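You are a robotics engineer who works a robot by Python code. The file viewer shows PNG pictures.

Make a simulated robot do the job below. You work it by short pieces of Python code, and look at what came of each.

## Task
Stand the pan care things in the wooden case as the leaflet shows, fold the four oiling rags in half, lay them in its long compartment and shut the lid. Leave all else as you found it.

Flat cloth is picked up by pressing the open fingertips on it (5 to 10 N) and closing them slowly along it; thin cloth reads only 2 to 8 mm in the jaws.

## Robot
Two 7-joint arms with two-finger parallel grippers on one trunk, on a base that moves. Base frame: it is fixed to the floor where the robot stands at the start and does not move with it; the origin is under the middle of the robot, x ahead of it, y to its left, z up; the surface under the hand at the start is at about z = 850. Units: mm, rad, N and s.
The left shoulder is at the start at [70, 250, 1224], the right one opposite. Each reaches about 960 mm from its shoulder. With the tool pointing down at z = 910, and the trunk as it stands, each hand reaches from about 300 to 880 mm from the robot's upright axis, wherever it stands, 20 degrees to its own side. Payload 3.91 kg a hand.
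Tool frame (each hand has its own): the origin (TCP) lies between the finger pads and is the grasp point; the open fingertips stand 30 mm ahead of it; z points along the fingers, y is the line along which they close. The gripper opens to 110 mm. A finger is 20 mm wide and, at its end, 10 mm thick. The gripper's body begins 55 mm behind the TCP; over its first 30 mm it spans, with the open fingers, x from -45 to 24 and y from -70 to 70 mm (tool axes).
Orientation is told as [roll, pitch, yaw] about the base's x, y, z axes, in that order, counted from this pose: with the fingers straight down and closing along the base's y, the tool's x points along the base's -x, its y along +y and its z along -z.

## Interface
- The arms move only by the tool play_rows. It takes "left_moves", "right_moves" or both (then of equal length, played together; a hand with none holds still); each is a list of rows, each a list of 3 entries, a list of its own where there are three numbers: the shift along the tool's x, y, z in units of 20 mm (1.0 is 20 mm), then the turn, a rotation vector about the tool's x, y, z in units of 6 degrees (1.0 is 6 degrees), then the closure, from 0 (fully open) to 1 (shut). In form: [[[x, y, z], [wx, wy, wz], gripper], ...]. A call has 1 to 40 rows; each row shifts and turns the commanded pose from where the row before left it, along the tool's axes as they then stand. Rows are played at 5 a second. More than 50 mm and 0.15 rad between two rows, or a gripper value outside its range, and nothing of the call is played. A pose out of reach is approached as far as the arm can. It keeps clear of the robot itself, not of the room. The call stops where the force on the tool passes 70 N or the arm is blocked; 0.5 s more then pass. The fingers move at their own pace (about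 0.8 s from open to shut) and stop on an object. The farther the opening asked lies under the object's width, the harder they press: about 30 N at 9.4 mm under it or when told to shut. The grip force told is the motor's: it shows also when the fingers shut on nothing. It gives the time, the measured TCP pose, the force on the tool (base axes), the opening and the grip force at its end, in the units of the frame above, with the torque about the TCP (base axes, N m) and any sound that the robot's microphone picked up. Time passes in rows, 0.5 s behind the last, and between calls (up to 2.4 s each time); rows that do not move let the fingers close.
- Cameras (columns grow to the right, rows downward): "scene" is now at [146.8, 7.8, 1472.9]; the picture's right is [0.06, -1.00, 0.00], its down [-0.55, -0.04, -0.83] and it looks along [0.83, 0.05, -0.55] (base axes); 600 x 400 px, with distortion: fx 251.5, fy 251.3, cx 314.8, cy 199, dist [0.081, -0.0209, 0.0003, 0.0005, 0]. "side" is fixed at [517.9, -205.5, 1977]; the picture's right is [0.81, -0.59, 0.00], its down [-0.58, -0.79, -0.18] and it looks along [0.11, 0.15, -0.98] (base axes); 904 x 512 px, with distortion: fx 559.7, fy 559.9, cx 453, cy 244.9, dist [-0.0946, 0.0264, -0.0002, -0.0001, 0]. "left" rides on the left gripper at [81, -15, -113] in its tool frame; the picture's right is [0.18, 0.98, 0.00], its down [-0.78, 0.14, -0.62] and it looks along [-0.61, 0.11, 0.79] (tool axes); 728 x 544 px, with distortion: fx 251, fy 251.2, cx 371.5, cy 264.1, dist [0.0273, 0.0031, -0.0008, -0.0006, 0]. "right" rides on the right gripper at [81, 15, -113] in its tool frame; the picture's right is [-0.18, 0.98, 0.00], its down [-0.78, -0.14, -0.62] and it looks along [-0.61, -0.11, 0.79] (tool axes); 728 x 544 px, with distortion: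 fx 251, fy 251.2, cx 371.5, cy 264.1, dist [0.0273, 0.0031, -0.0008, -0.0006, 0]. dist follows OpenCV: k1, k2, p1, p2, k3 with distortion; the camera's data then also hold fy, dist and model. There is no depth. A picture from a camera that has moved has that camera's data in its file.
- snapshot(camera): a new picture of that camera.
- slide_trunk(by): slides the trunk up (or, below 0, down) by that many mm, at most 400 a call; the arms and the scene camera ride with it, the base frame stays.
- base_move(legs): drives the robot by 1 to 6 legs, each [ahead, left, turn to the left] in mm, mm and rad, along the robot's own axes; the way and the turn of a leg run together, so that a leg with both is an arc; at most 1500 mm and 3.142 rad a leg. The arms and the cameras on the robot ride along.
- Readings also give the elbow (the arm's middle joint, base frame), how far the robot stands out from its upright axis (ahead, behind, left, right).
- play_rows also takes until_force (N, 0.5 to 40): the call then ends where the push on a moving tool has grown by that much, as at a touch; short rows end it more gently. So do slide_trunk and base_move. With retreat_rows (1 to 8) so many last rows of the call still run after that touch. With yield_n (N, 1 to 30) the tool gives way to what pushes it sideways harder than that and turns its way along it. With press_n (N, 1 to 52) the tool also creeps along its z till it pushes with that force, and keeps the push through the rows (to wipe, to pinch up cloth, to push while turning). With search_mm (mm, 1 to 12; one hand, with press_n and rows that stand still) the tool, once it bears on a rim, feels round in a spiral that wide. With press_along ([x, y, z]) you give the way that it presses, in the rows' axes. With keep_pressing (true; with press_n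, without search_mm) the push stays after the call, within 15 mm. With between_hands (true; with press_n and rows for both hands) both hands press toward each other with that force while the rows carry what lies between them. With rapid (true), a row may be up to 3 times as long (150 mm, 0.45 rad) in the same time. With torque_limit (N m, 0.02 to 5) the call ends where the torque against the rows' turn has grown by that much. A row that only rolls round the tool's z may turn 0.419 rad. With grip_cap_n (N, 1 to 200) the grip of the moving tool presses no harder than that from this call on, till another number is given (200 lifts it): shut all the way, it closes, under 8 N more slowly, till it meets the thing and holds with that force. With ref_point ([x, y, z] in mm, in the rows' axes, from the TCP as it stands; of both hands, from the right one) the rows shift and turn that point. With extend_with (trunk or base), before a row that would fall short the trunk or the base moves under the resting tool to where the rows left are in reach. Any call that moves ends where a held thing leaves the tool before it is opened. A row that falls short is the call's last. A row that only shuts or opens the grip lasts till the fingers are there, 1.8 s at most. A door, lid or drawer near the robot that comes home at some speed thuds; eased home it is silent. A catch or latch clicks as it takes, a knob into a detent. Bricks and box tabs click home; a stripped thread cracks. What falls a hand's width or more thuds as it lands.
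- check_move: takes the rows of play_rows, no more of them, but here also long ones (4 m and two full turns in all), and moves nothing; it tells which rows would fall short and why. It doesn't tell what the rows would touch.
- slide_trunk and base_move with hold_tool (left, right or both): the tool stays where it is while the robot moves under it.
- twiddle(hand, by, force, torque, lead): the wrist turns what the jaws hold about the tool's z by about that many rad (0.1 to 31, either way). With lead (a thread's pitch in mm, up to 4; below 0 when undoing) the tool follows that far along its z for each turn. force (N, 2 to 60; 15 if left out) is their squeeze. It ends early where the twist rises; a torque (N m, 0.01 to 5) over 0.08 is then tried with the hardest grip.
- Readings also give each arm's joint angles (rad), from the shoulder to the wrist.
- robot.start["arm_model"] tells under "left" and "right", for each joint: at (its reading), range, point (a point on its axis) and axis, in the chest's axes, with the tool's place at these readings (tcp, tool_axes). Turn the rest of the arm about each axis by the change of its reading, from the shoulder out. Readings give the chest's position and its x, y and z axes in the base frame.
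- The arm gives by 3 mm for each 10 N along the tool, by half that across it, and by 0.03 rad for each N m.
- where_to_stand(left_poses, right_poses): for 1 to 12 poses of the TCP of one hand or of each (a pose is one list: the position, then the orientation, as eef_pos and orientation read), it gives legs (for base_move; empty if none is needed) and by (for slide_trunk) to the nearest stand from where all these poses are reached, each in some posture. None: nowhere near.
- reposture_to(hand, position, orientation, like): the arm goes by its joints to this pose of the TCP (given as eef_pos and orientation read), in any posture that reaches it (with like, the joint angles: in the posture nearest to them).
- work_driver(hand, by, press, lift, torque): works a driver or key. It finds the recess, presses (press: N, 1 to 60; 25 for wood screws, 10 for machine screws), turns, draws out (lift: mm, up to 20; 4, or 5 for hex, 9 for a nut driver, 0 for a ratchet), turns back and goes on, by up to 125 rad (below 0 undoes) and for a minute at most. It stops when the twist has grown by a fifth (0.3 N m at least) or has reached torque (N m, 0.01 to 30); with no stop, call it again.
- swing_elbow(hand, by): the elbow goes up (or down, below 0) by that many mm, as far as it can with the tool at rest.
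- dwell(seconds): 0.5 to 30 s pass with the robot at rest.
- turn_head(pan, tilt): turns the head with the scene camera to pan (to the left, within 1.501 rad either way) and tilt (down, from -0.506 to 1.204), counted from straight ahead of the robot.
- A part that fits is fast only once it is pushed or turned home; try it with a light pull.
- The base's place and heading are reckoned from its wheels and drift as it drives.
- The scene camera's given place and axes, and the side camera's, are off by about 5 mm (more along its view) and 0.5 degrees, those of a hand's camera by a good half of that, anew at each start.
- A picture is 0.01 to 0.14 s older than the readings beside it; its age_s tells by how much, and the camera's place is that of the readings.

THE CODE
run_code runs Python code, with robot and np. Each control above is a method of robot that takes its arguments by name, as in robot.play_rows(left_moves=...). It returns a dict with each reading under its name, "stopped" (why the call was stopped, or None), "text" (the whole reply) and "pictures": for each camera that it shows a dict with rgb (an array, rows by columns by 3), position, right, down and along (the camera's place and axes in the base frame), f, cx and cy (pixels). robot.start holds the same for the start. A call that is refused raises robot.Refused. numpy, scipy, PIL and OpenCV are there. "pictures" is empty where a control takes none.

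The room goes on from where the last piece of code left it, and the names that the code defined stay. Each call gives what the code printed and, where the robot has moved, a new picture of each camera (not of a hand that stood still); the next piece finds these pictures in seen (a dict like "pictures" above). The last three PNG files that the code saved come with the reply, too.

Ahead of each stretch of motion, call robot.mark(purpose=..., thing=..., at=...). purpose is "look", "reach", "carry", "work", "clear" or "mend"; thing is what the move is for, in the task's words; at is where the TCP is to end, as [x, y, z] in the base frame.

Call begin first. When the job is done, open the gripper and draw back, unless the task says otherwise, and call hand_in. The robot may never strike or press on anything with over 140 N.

Request:
begin()

```text
The code runs in /workdir/runs/start0.
t: 0.0
left_eef_pos: [534.2, 442.9, 1202.5]
left_orientation: [-0.005, -0.004, 0.0]
left_force: [0.0, 0.0, 0.0]
left_ft_torque: [0.0, 0.0, 0.0]
left_width: 110.0
left_grasp_force: 0.0
left_joint angles: [2.328, 1.164, -2.086, 1.747, 1.88, -1.703, 0.531]
left_elbow: [203.9, 610.0, 1337.2]
right_eef_pos: [497.5, -39.5, 1284.6]
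right_orientation: [0.002, 0.002, 0.011]
right_force: [0.0, 0.0, 0.0]
right_ft_torque: [0.0, 0.0, 0.0]
right_width: 110.0
right_grasp_force: 0.0
right_joint angles: [2.136, 0.415, -1.606, 1.716, -1.03, 1.682, -1.829]
right_elbow: [385.9, -393.1, 1424.1]
trunk travel left (down, up): [-659.0, 281.0]
robot x, y, heading: [-0.9, 1.5, 0.004]
stands out: [590.0, 290.0, 690.0, 460.0]
chest position: [4.4, 1.5, 1224.2]
chest axes: [[1.0, 0.0, -0.0035], [0.0, 1.0, -0.0013], [0.0035, 0.0013, 1.0]]
head pan, tilt: [0.065, 0.585]
at 0 s; pictures: scene, right, left, side
```

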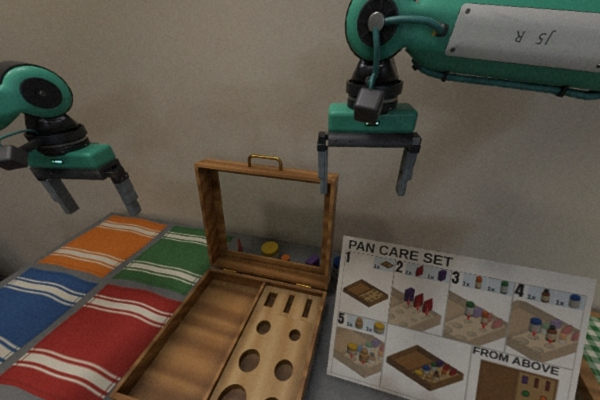

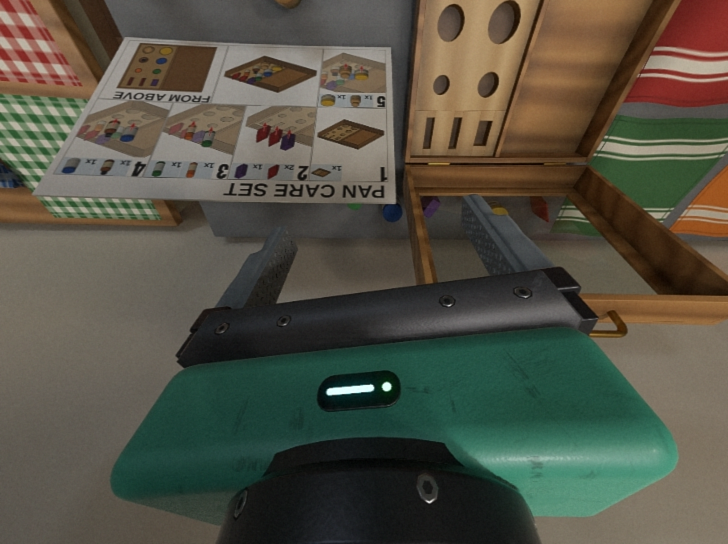

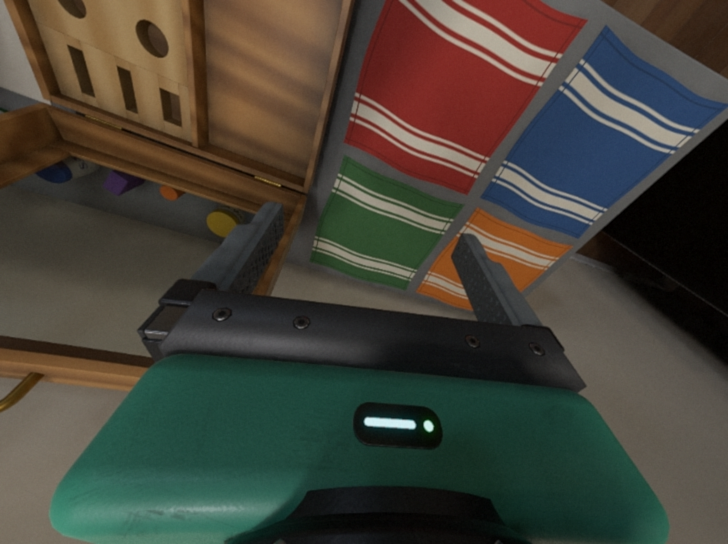

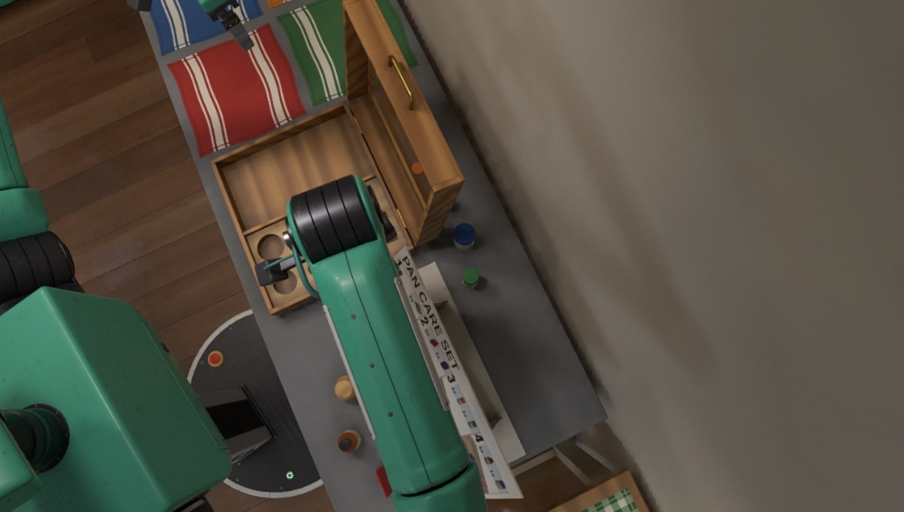

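```python
import numpy as np, cv2
from PIL import Image
print(robot.start.keys())
P=robot.start['pictures']
for k,v in P.items():
    print(k,{a:(b if a!='rgb' else b.shape) for a,b in v.items()})
print(robot.start['arm_model'])
def crop(pic,box,s,name,rot=0):
    im=Image.fromarray(pic['rgb'] if isinstance(pic,dict) else pic).crop(box)
    im=im.resize((int(im.width*s),int(im.height*s)),Image.LANCZOS)
    if rot: im=im.rotate(rot,expand=True)
    im.save(name)
crop(P['scene'],(320,225,600,400),4.5,'a.png')
crop(P['right'],(20,25,410,215),3.6,'b.png',180)
```

```text
dict_keys(['stopped', 'text', 't', 'left_eef_pos', 'left_orientation', 'left_force', 'left_ft_torque', 'left_width', 'left_grasp_force', 'left_joint angles', 'left_elbow', 'right_eef_pos', 'right_orientation', 'right_force', 'right_ft_torque', 'right_width', 'right_grasp_force', 'right_joint angles', 'right_elbow', 'trunk travel left (down, up)', 'robot x, y, heading', 'stands out', 'chest position', 'chest axes', 'head pan, tilt', 'pictures', 'arm_model'])
scene {'position': array([ 146.8,    7.8, 1472.9]), 'right': array([ 0.0638, -0.998 ,  0.0011]), 'down': array([-0.5535, -0.0363, -0.8321]), 'along': array([ 0.8304,  0.0525, -0.5547]), 'f': 251.5, 'cx': 314.8, 'cy': 199.0, 'fy': 251.3, 'dist': array([ 0.081 , -0.0209,  0.0003,  0.0005,  0.    ]), 'model': 'radial', 'age_s': 0.021, 'rgb': (400, 600, 3)}
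right {'position': array([ 416.3,  -26.2, 1398.1]), 'right': array([0.1685, 0.9857, 0.0023]), 'down': array([ 0.7782, -0.1345,  0.6135]), 'along': array([ 0.605 , -0.1016, -0.7897]), 'f': 251.0, 'cx': 371.5, 'cy': 264.1, 'fy': 251.2, 'dist': array([ 0.0273,  0.0031, -0.0008, -0.0006,  0.    ]), 'model': 'radial', 'age_s': 0.028, 'rgb': (544, 728, 3)}
left {'position': array([ 452.8,  428.9, 1315.4]), 'right': array([-0.1782,  0.984 , -0.0054]), 'down': array([0.7733, 0.1435, 0.6175]), 'along': array([ 0.6083,  0.1059, -0.7865]), 'f': 251.0, 'cx': 371.5, 'cy': 264.1, 'fy': 251.2, 'dist': array([ 0.0273,  0.0031, -0.0008, -0.0006,  0.    ]), 'model': 'radial', 'age_s': 0.021, 'rgb': (544, 728, 3)}
side {'position': array([ 517.9, -205.5, 1977. ]), 'right': array([ 0.8079, -0.5893,  0.    ]), 'down': array([-0.5791, -0.794 , -0.1847]), 'along': array([ 0.1088,  0.1492, -0.9828]), 'f': 559.7, 'cx': 453.0, 'cy': 244.9, 'fy': 559.9, 'dist': array([-0.0946,  0.0264, -0.0002, -0.0001,  0.    ]), 'model': 'radial', 'age_s': 0.076, 'rgb': (512, 904, 3)}
{'left': {'at': [2.32879, 1.16326, -2.08654, 1.7469, 1.88042, -1.70309, 0.53006], 'range': [[-1.15192, 2.96706], [-0.40143, 2.56563], [-2.56563, 2.56563], [0.03491, 2.51327], [-2.86234, 2.86234], [-2.00713, 2.00713], [-3.00197, 3.00197]], 'point': [[65.7, 172.8, 0.8], [65.7, 248.4, 0.9], [100.1, 358.5, 33.9], [198.8, 608.6, 114.6], [308.7, 566.2, 137.6], [523.6, 440.3, 173.5], [524.2, 440.1, 118.5]], 'axis': [[0.0, -1.0, -0.0013], [-0.69, -0.001, 0.7238], [-0.2868, -0.9178, -0.2747], [0.2726, 0.1967, -0.9418], [-0.8539, 0.5005, -0.1427], [-0.5053, -0.863, -0.003], [-0.0108, 0.0029, 0.9999]], 'slides': [False, False, False, False, False, False, False], 'tcp': [525.6, 439.7, -16.5], 'tool_axes': [[-0.9999, -0.0004, -0.0108], [-0.0004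, 1.0, -0.0029], [0.0108, -0.0029, -0.9999]]}, 'right': {'at': [2.13628, 0.41486, -1.60535, 1.71531, -1.02974, 1.6818, -1.82893], 'range': [[-1.15192, 2.96706], [-0.40143, 2.56563], [-2.56563, 2.56563], [0.03491, 2.51327], [-2.86234, 2.86234], [-2.00713, 2.00713], [-3.00197, 3.00197]], 'point': [[65.7, -176.0, 0.3], [65.7, -251.6, 0.2], [158.2, -300.1, 59.4], [381.2, -394.8, 201.1], [426.3, -286.2, 225.1], [487.5, -43.9, 254.4], [487.8, -43.6, 199.4]], 'axis': [[0.0, -1.0, -0.0013], [0.5389, 0.0011, -0.8424], [0.7709, -0.4037, 0.4926], [-0.5268, 0.0305, 0.8494], [0.2433, 0.963, 0.1163], [-0.9694, 0.2454, -0.0038], [0.0051, 0.0045, -1.0]], 'slides': [False, False, False, False, False, False, False], 'tcp': [488.4, -43.0, 64.4], 'tool_axes': [[-0.9999, -0.0102, -0.0051], [-0.0102, 0.9999, 0.0044], [0.0051, 0.0045, -1.0]]}}
at 0 s; pictures: a.png, b.png
```

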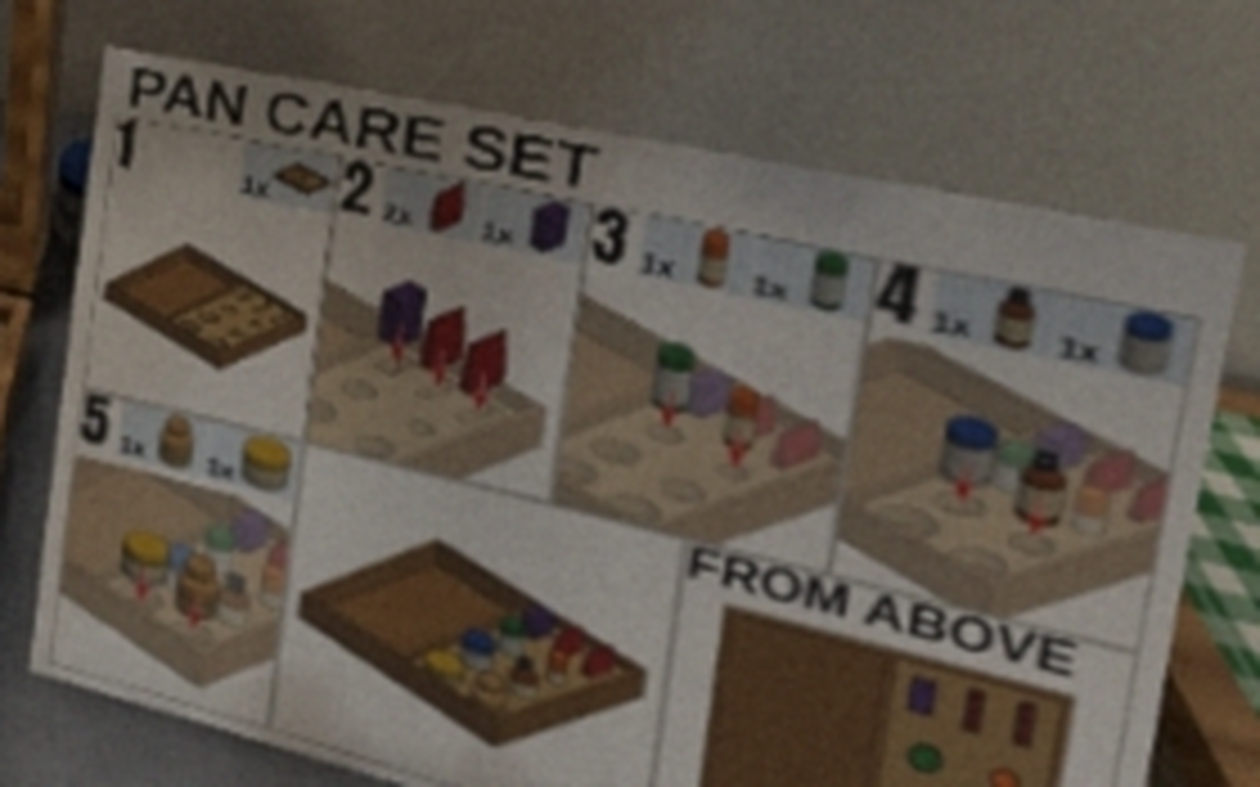

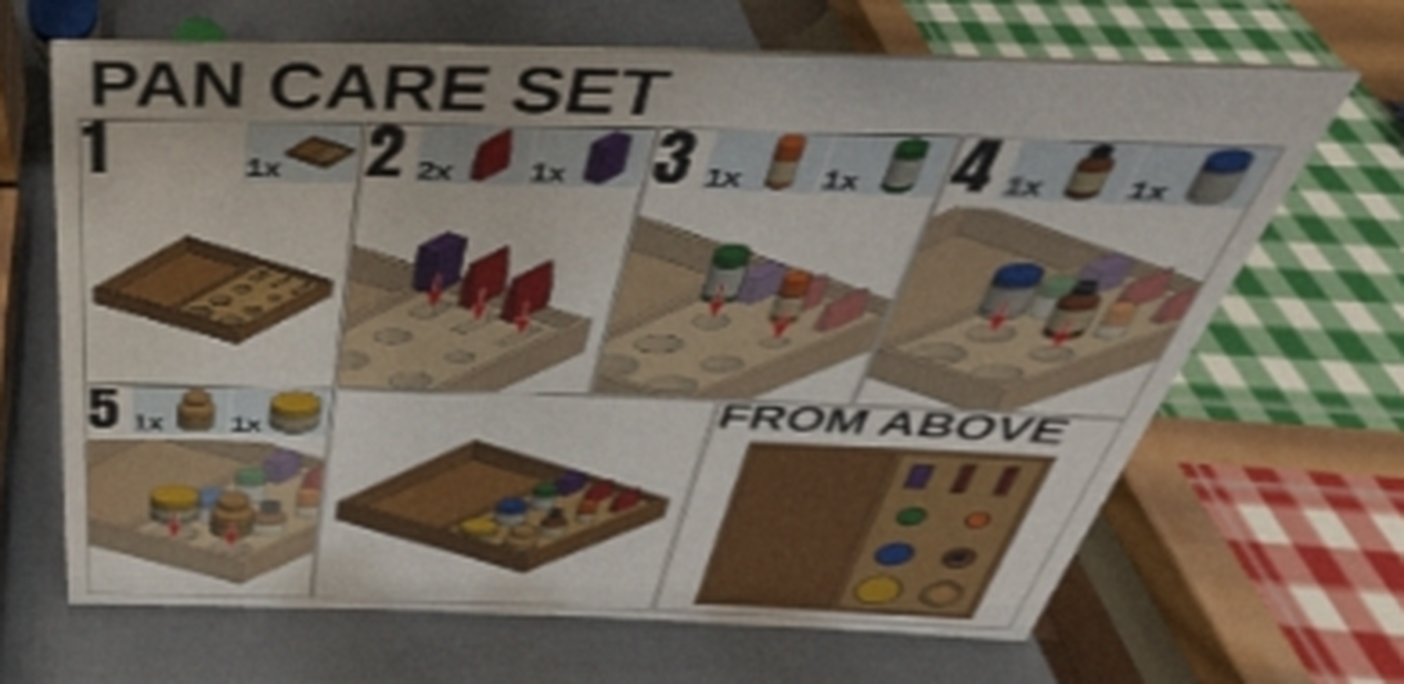

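```python
crop(P['side'],(130,0,640,512),2.4,'a.png')
crop(P['scene'],(150,140,370,400),4.5,'b.png')
crop(P['left'],(0,0,400,380),3.2,'c.png',180)
```

```text
at 0 s; pictures: a.png, b.png, c.png
```

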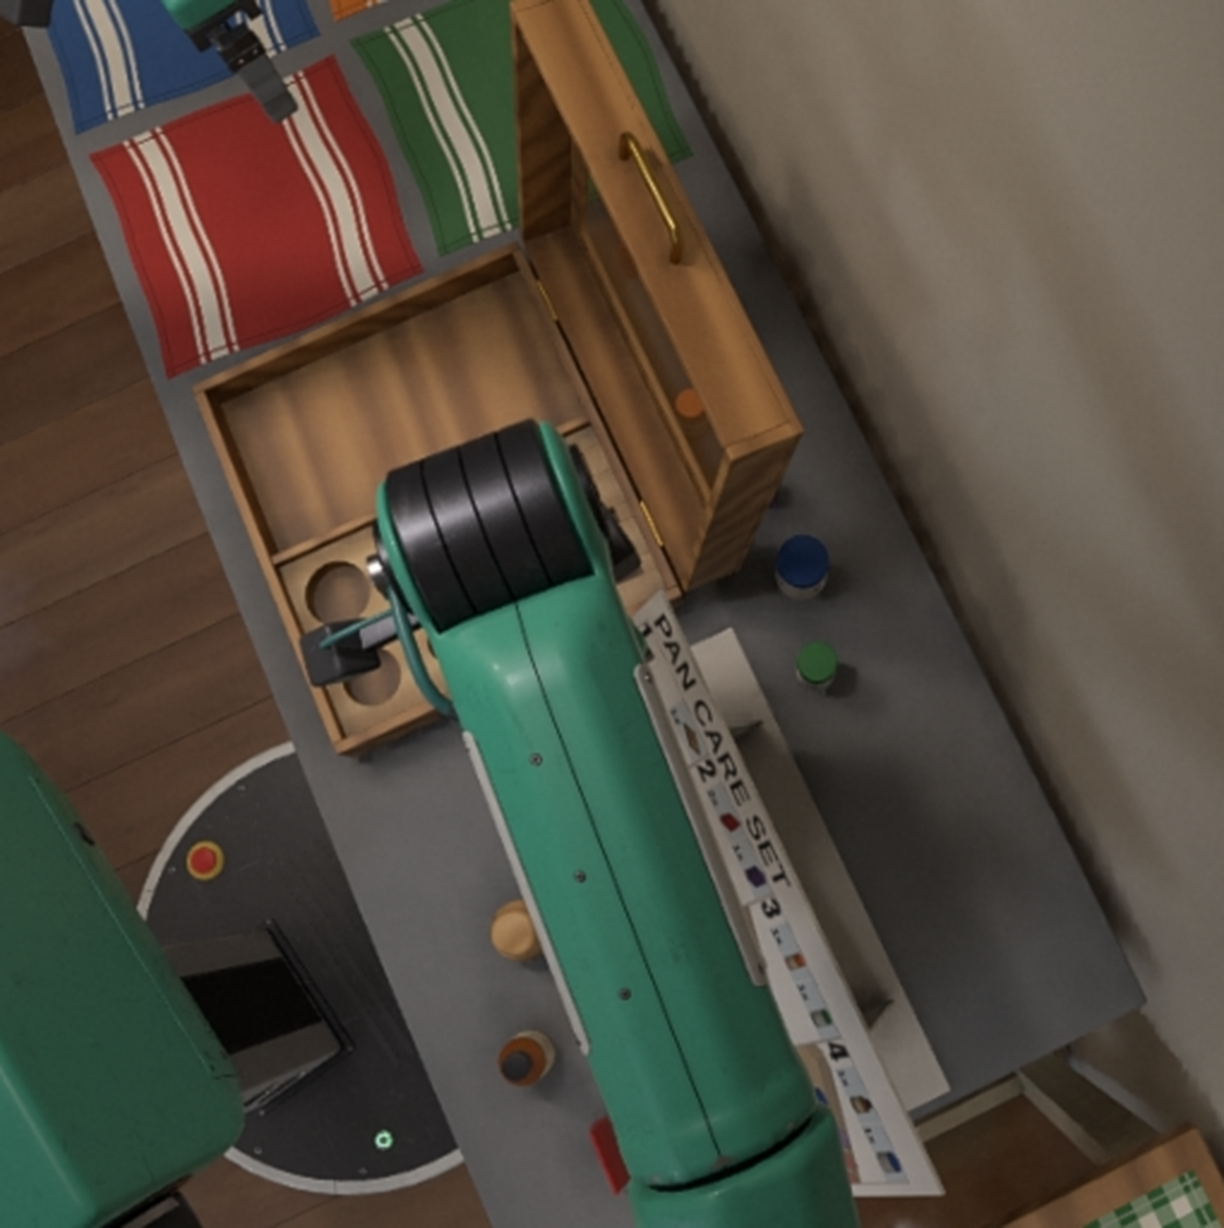

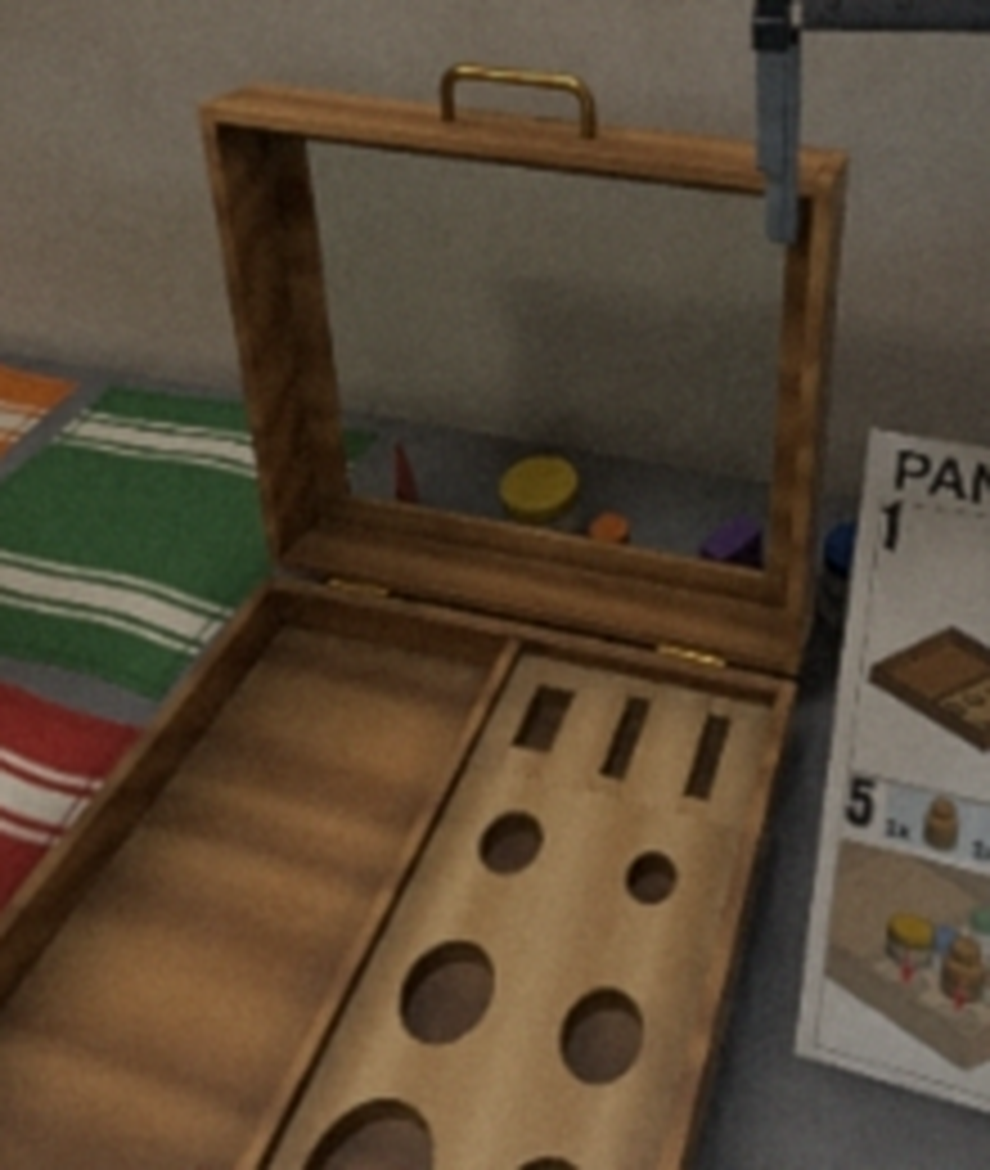

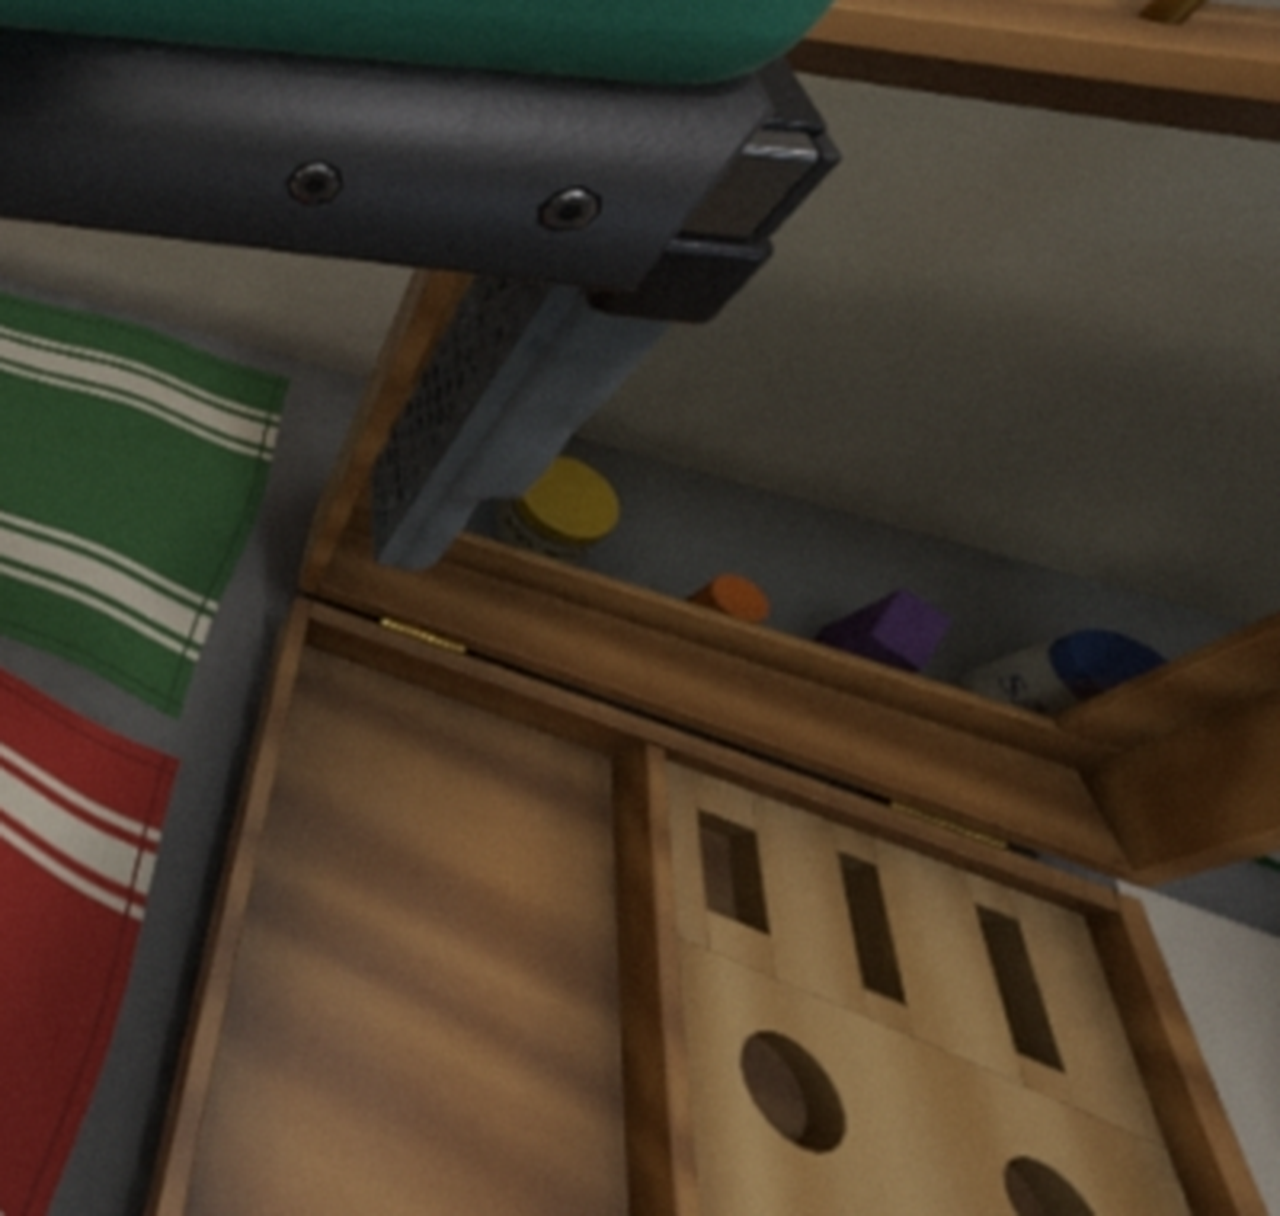

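```python
from scipy.spatial.transform import Rotation as Rot
from PIL import ImageDraw
np.set_printoptions(precision=3,suppress=True,linewidth=160)
def KD(p): return np.array([[p['f'],0,p['cx']],[0,p.get('fy',p['f']),p['cy']],[0,0,1.]]),np.array(p['dist'],float)
def CR(p): return np.array([p['right'],p['down'],p['along']],float).T
def ray(p,u,v):
    K,D=KD(p)
    n=cv2.undistortPointsIter(np.array([[[u,v]]],float),K,D,None,None,(3,50,1e-9))[0,0]
    d=CR(p)@np.array([n[0],n[1],1]); return np.array(p['position'],float),d/np.linalg.norm(d)
def bp(p,u,v,z):
    o,d=ray(p,u,v); return o+d*(z-o[2])/d[2]
def proj(p,X):
    X=np.atleast_2d(np.array(X,float)); c=(X-p['position'])@CR(p)
    x=c[:,0]/c[:,2]; y=c[:,1]/c[:,2]; r2=x*x+y*y; k1,k2,p1,p2,k3=p['dist']
    r2c=np.minimum(r2,4.0)
    f=1+k1*r2c+k2*r2c**2+k3*r2c**3
    xd=x*f+2*p1*x*y+p2*(r2+2*x*x); yd=y*f+p1*(r2+2*y*y)+2*p2*x*y
    uv=np.stack([xd*p['f']+p['cx'],yd*p.get('fy',p['f'])+p['cy']],1); uv[c[:,2]<=0]=-1e4
    return uv
def tri(*obs):
    A=np.zeros((3,3));b=np.zeros(3);rs=[]
    for p,u,v in obs:
        o,d=ray(p,u,v); M=np.eye(3)-np.outer(d,d); A+=M;b+=M@o;rs.append((o,M))
    X=np.linalg.solve(A,b); return X,[round(float(np.linalg.norm(M@(X-o))),1) for o,M in rs]
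def ortho(p,z,xr,yr,s,name=None,grid=50,gain=1.0):
    xs=np.arange(xr[1],xr[0],-1/s); ys=np.arange(yr[1],yr[0],-1/s)
    Y,X=np.meshgrid(ys,xs); uv=proj(p,np.stack([X.ravel(),Y.ravel(),np.full(X.size,z)],1)).astype(np.float32)
    im=cv2.remap(p['rgb'],uv[:,0].reshape(X.shape),uv[:,1].reshape(X.shape),cv2.INTER_CUBIC)
    im=np.clip(im*gain,0,255).astype(np.uint8)
    im=Image.fromarray(im)
    if grid:
        d=ImageDraw.Draw(im,'RGBA')
        for x in np.arange(np.ceil(xr[0]/grid)*grid,xr[1],grid):
            r=(xr[1]-x)*s; d.line([(0,r),(im.width,r)],fill=(0,255,255,70)); d.text((2,r),str(int(x)),fill=(255,255,0,255))
        for y in np.arange(np.ceil(yr[0]/grid)*grid,yr[1],grid):
            c=(yr[1]-y)*s; d.line([(c,0),(c,im.height)],fill=(0,255,255,70)); d.text((c+2,2),str(int(y)),fill=(255,255,0,255))
    if name: im.save(name)
    return im
S0=P
sc,sd,lf,rt=P['scene'],P['side'],P['left'],P['right']
def sdp(x,y): return (sd,130+(x+.5)/2.4-.5,(y+.5)/2.4-.5)
def scp(x,y): return (sc,150+(x+.5)/4.5-.5,140+(y+.5)/4.5-.5)
def lfp(x,y): return (lf,400-(x+.5)/3.2-.5,380-(y+.5)/3.2-.5)
print('case back-left top',tri(sdp(520,246),scp(272,585),lfp(300,598)))
print('case back-right top',tri(sdp(683,594),scp(797,682),lfp(1138,897)))
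print('lid top right inner',tri(sdp(727,452),scp(835,182)))
print('lid top right outer',tri(sdp(802,430),scp(848,156)))
print('lid top left inner',tri(sdp(514,8),scp(201,107)))
print('handle L',tri(sdp(628,137),scp(452,70)))
print('handle R',tri(sdp(680,243),scp(585,82)))
print('orange',tri(sdp(689,403),scp(609,525),lfp(738,598)))
print('yellow',tri(scp(539,482),lfp(570,498)))
print('purple',tri(scp(735,537),lfp(912,630)))
print('blue',tri(sdp(802,561),lfp(1105,665),(rt,392,212)))
print('green',tri(sdp(817,663),(rt,355,204)))
print('red corner',tri(sdp(422,272),lfp(180,760)))
print('green corner',tri(sdp(441,256),lfp(178,716),scp(160,697)))
print('green corner far',tri(sdp(692,155),lfp(289,380),scp(375,435)))
print('leaflet TL',tri(sdp(664,592),(sc,343.5,235.3),(rt,396,203)))
print('leaflet TR',tri(sdp(943,1193),(sc,596,279),(rt,33,194.5)))
ortho(sd,850,(200,950),(-600,750),1.0,'a.png')
ortho(lf,850,(200,950),(-100,900),1.3,'b.png')
```

```text
case back-left top (array([640.539, 343.643, 884.083]), [4.3, 5.1, 7.2])
case back-right top (array([575.489,   1.084, 895.762]), [2.4, 2.6, 4.0])
lid top right inner (array([ 628.575,   -5.001, 1203.201]), [1.3, 1.3])
lid top right outer (array([ 675.88 ,  -14.921, 1191.523]), [1.4, 1.4])
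lid top left inner (array([ 693.201,  332.366, 1197.75 ]), [4.1, 4.1])
handle L (array([ 694.233,  194.037, 1224.614]), [2.8, 2.8])
handle R (array([ 679.243,  118.594, 1226.38 ]), [5.0, 5.0])
orange (array([673.455, 128.348, 912.167]), [4.7, 1.9, 4.5])
yellow (array([733.389, 191.045, 892.136]), [2.9, 2.9])
purple (array([678.817,  45.939, 903.907]), [2.8, 2.8])
blue (array([669.503, -29.624, 905.806]), [7.7, 9.3, 9.6])
green (array([ 632.832, -104.428,  891.374]), [7.1, 7.1])
red corner (array([559.978, 395.377, 841.769]), [4.3, 4.3])
green corner (array([581.509, 399.591, 842.562]), [4.4, 4.4, 2.5])
green corner far (array([822.919, 345.478, 847.604]), [6.1, 6.5, 4.4])
leaflet TL (array([ 552.535,  -25.853, 1108.42 ]), [6.2, 3.2, 8.4])
leaflet TR (array([ 474.783, -440.854, 1107.383]), [1.7, 5.8, 6.4])
at 0 s; pictures: a.png, b.png
```

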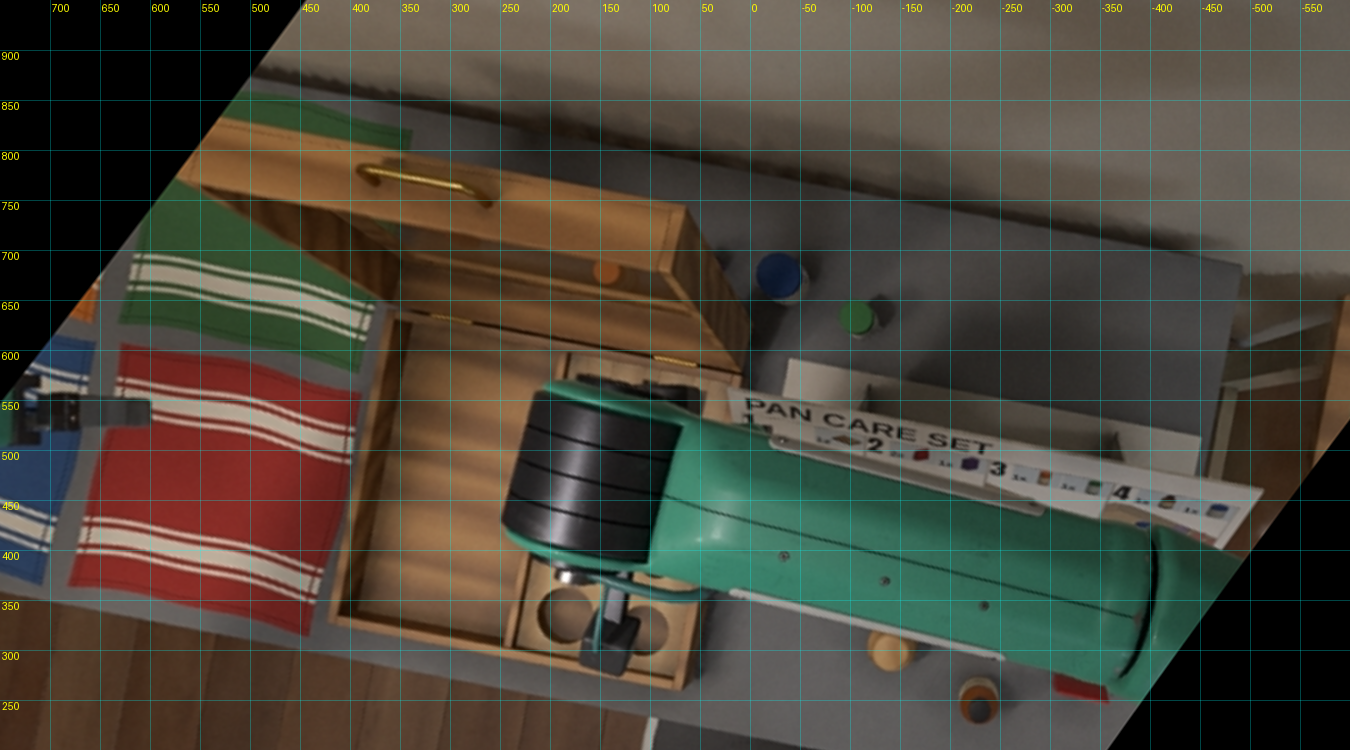

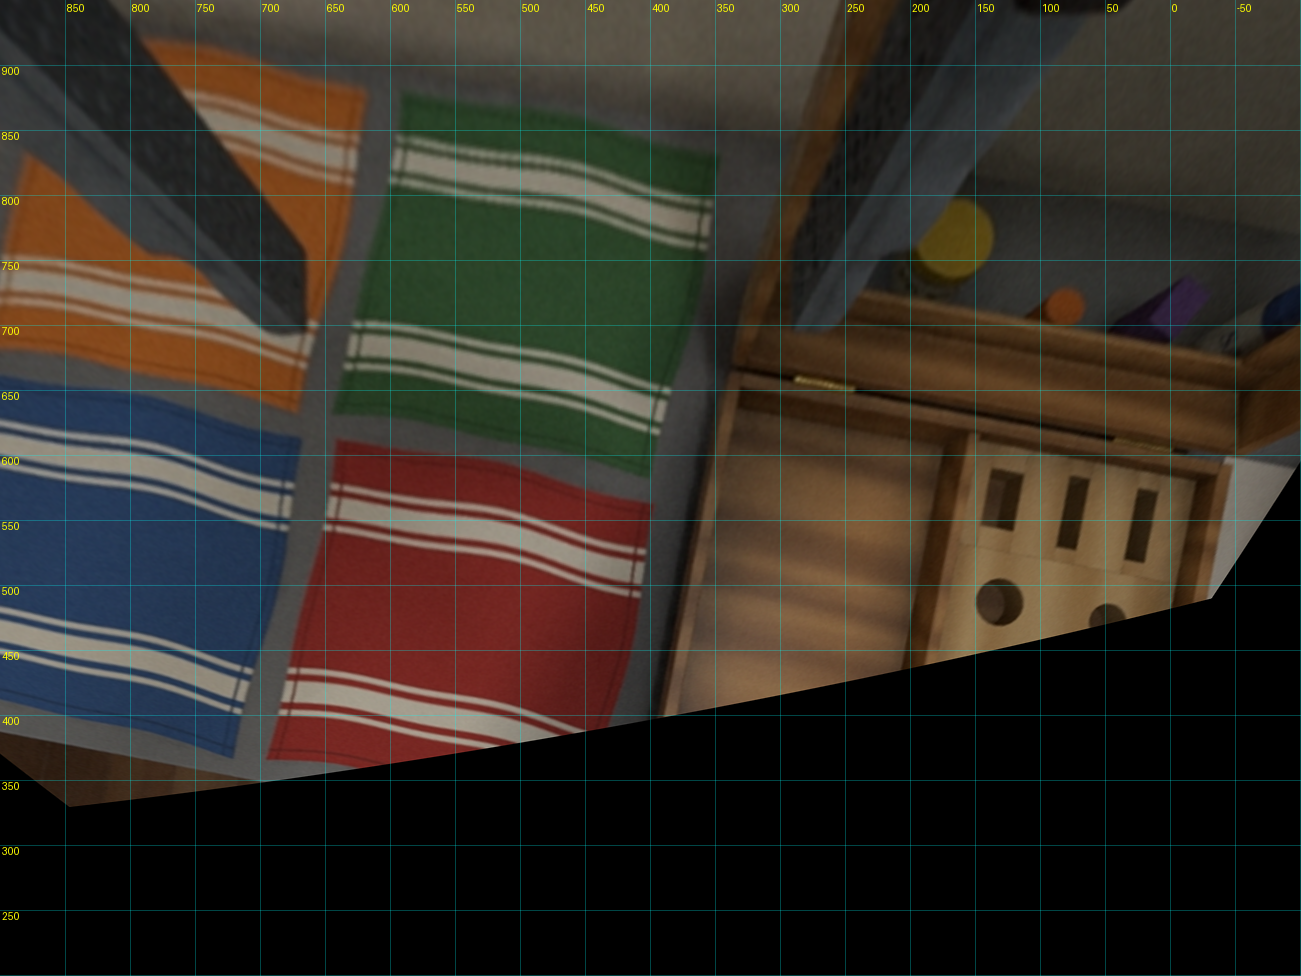

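```python
robot.mark(purpose="look",thing="pan care things and wooden case",at=[497.5,-39.5,1284.6])
r=robot.turn_head(pan=0.0,tilt=1.0)
print(r['text'])
S1={k:robot.snapshot(camera=k)['pictures'][k] for k in ['scene']}
crop(S1['scene'],(0,0,600,400),2.4,'a.png')
```

```text
t: 1.3
left_eef_pos: [534.6, 443.1, 1202.2]
left_orientation: [-0.007, -0.003, 0.0]
left_force: [-0.2, 0.2, -0.2]
left_ft_torque: [-0.03, -0.02, 0.0]
left_width: 110.0
left_grasp_force: 0.0
left_joint angles: [2.328, 1.162, -2.087, 1.745, 1.881, -1.703, 0.529]
left_elbow: [203.9, 610.0, 1337.2]
right_eef_pos: [497.9, -39.3, 1284.8]
right_orientation: [0.002, 0.004, 0.011]
right_force: [-0.2, -0.3, 0.0]
right_ft_torque: [0.03, -0.03, 0.0]
right_width: 110.0
right_grasp_force: 0.0
right_joint angles: [2.136, 0.414, -1.606, 1.712, -1.03, 1.684, -1.831]
right_elbow: [386.1, -392.1, 1423.9]
trunk travel left (down, up): [-659.0, 281.0]
robot x, y, heading: [-0.9, 1.5, 0.004]
stands out: [590.0, 290.0, 690.0, 460.0]
chest position: [4.4, 1.5, 1224.2]
chest axes: [[1.0, 0.0, -0.0035], [0.0, 1.0, -0.0013], [0.0035, 0.0013, 1.0]]
head pan, tilt: [0.0, 1.0]
at 1 s; pictures: scene, side, a.png
```

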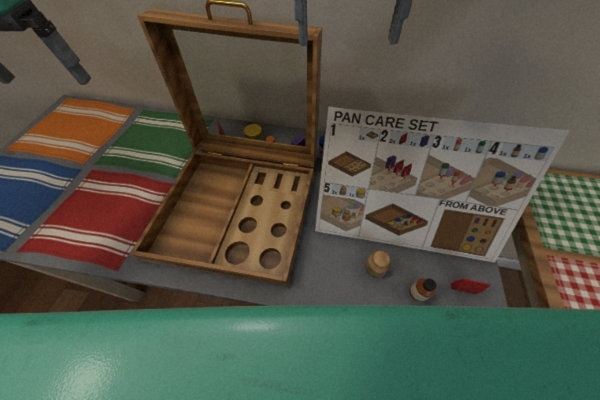

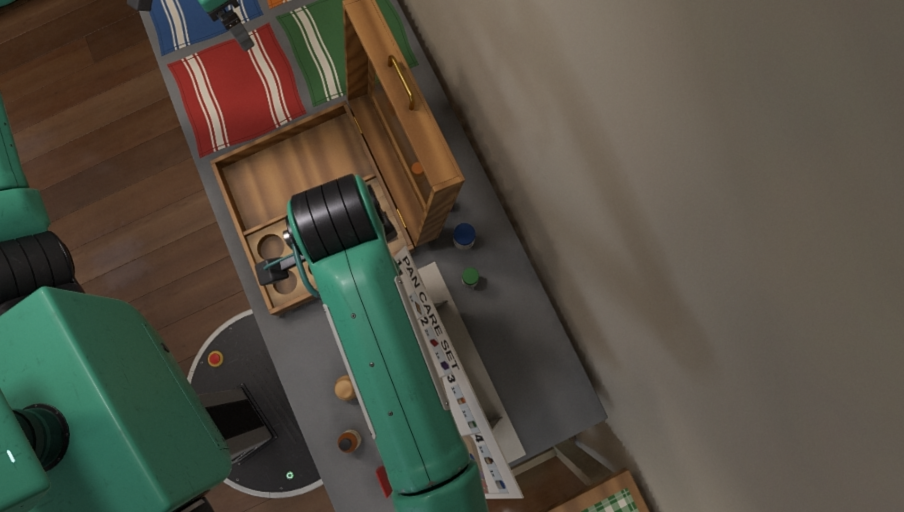

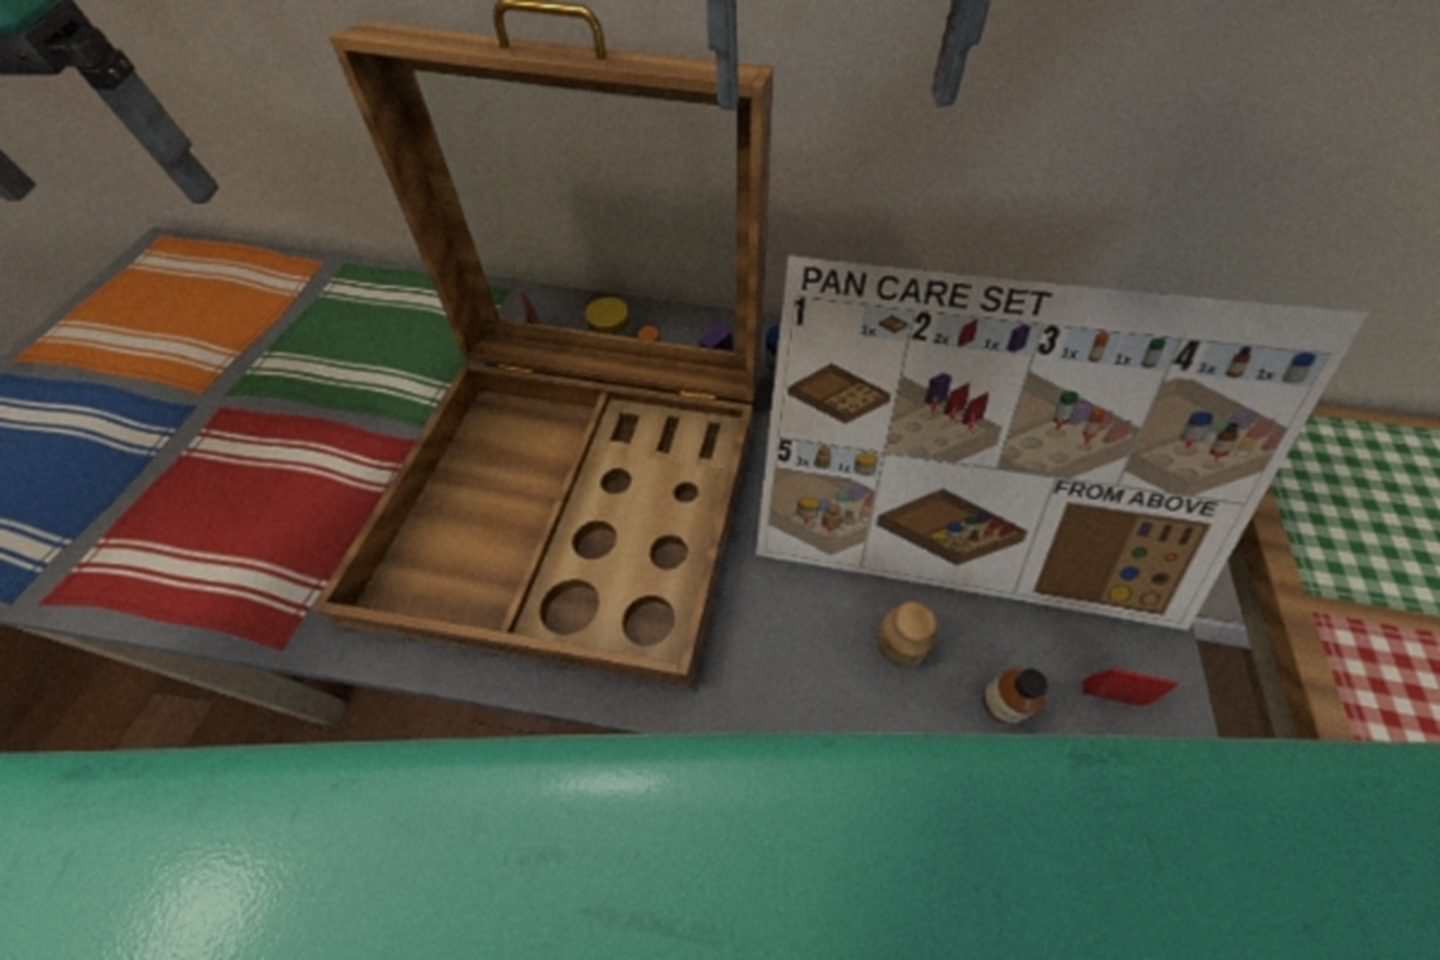

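```python
def snap(cam,n=4):
    ps=[robot.snapshot(camera=cam)['pictures'][cam] for i in range(n)]
    p=dict(ps[-1]); p['rgb']=np.mean([q['rgb'].astype(float) for q in ps],0).round().astype(np.uint8); return p
import time
t=time.time()
S1={k:snap(k,4) for k in ['scene','side','left','right']}
print(time.time()-t)
def zoom(p,box,s,name,gain=1.0,step=10,pts=None,flip=False):
    x0,y0,x1,y1=box
    M=np.array([[s,0,-x0*s],[0,s,-y0*s]],float)
    im=cv2.warpAffine(p['rgb'],M,(int((x1-x0)*s),int((y1-y0)*s)),flags=cv2.INTER_CUBIC)
    im=Image.fromarray(np.clip(im*gain,0,255).astype(np.uint8)); d=ImageDraw.Draw(im,'RGBA')
    if pts is not None:
        for u,v in pts:
            a,b=(u-x0)*s,(v-y0)*s; d.ellipse([a-1.5,b-1.5,a+1.5,b+1.5],fill=(0,255,255,255))
    if name: im.save(name)
    return im
zoom(S1['scene'],(120,0,340,300),4,'a.png',1.4)
zoom(S1['right'],(330,0,728,360),3,'b.png',1.3)
zoom(S1['left'],(0,0,400,420),3,'c.png',1.6)
```

```text
7.130215644836426
at 1 s; pictures: a.png, b.png, c.png
```

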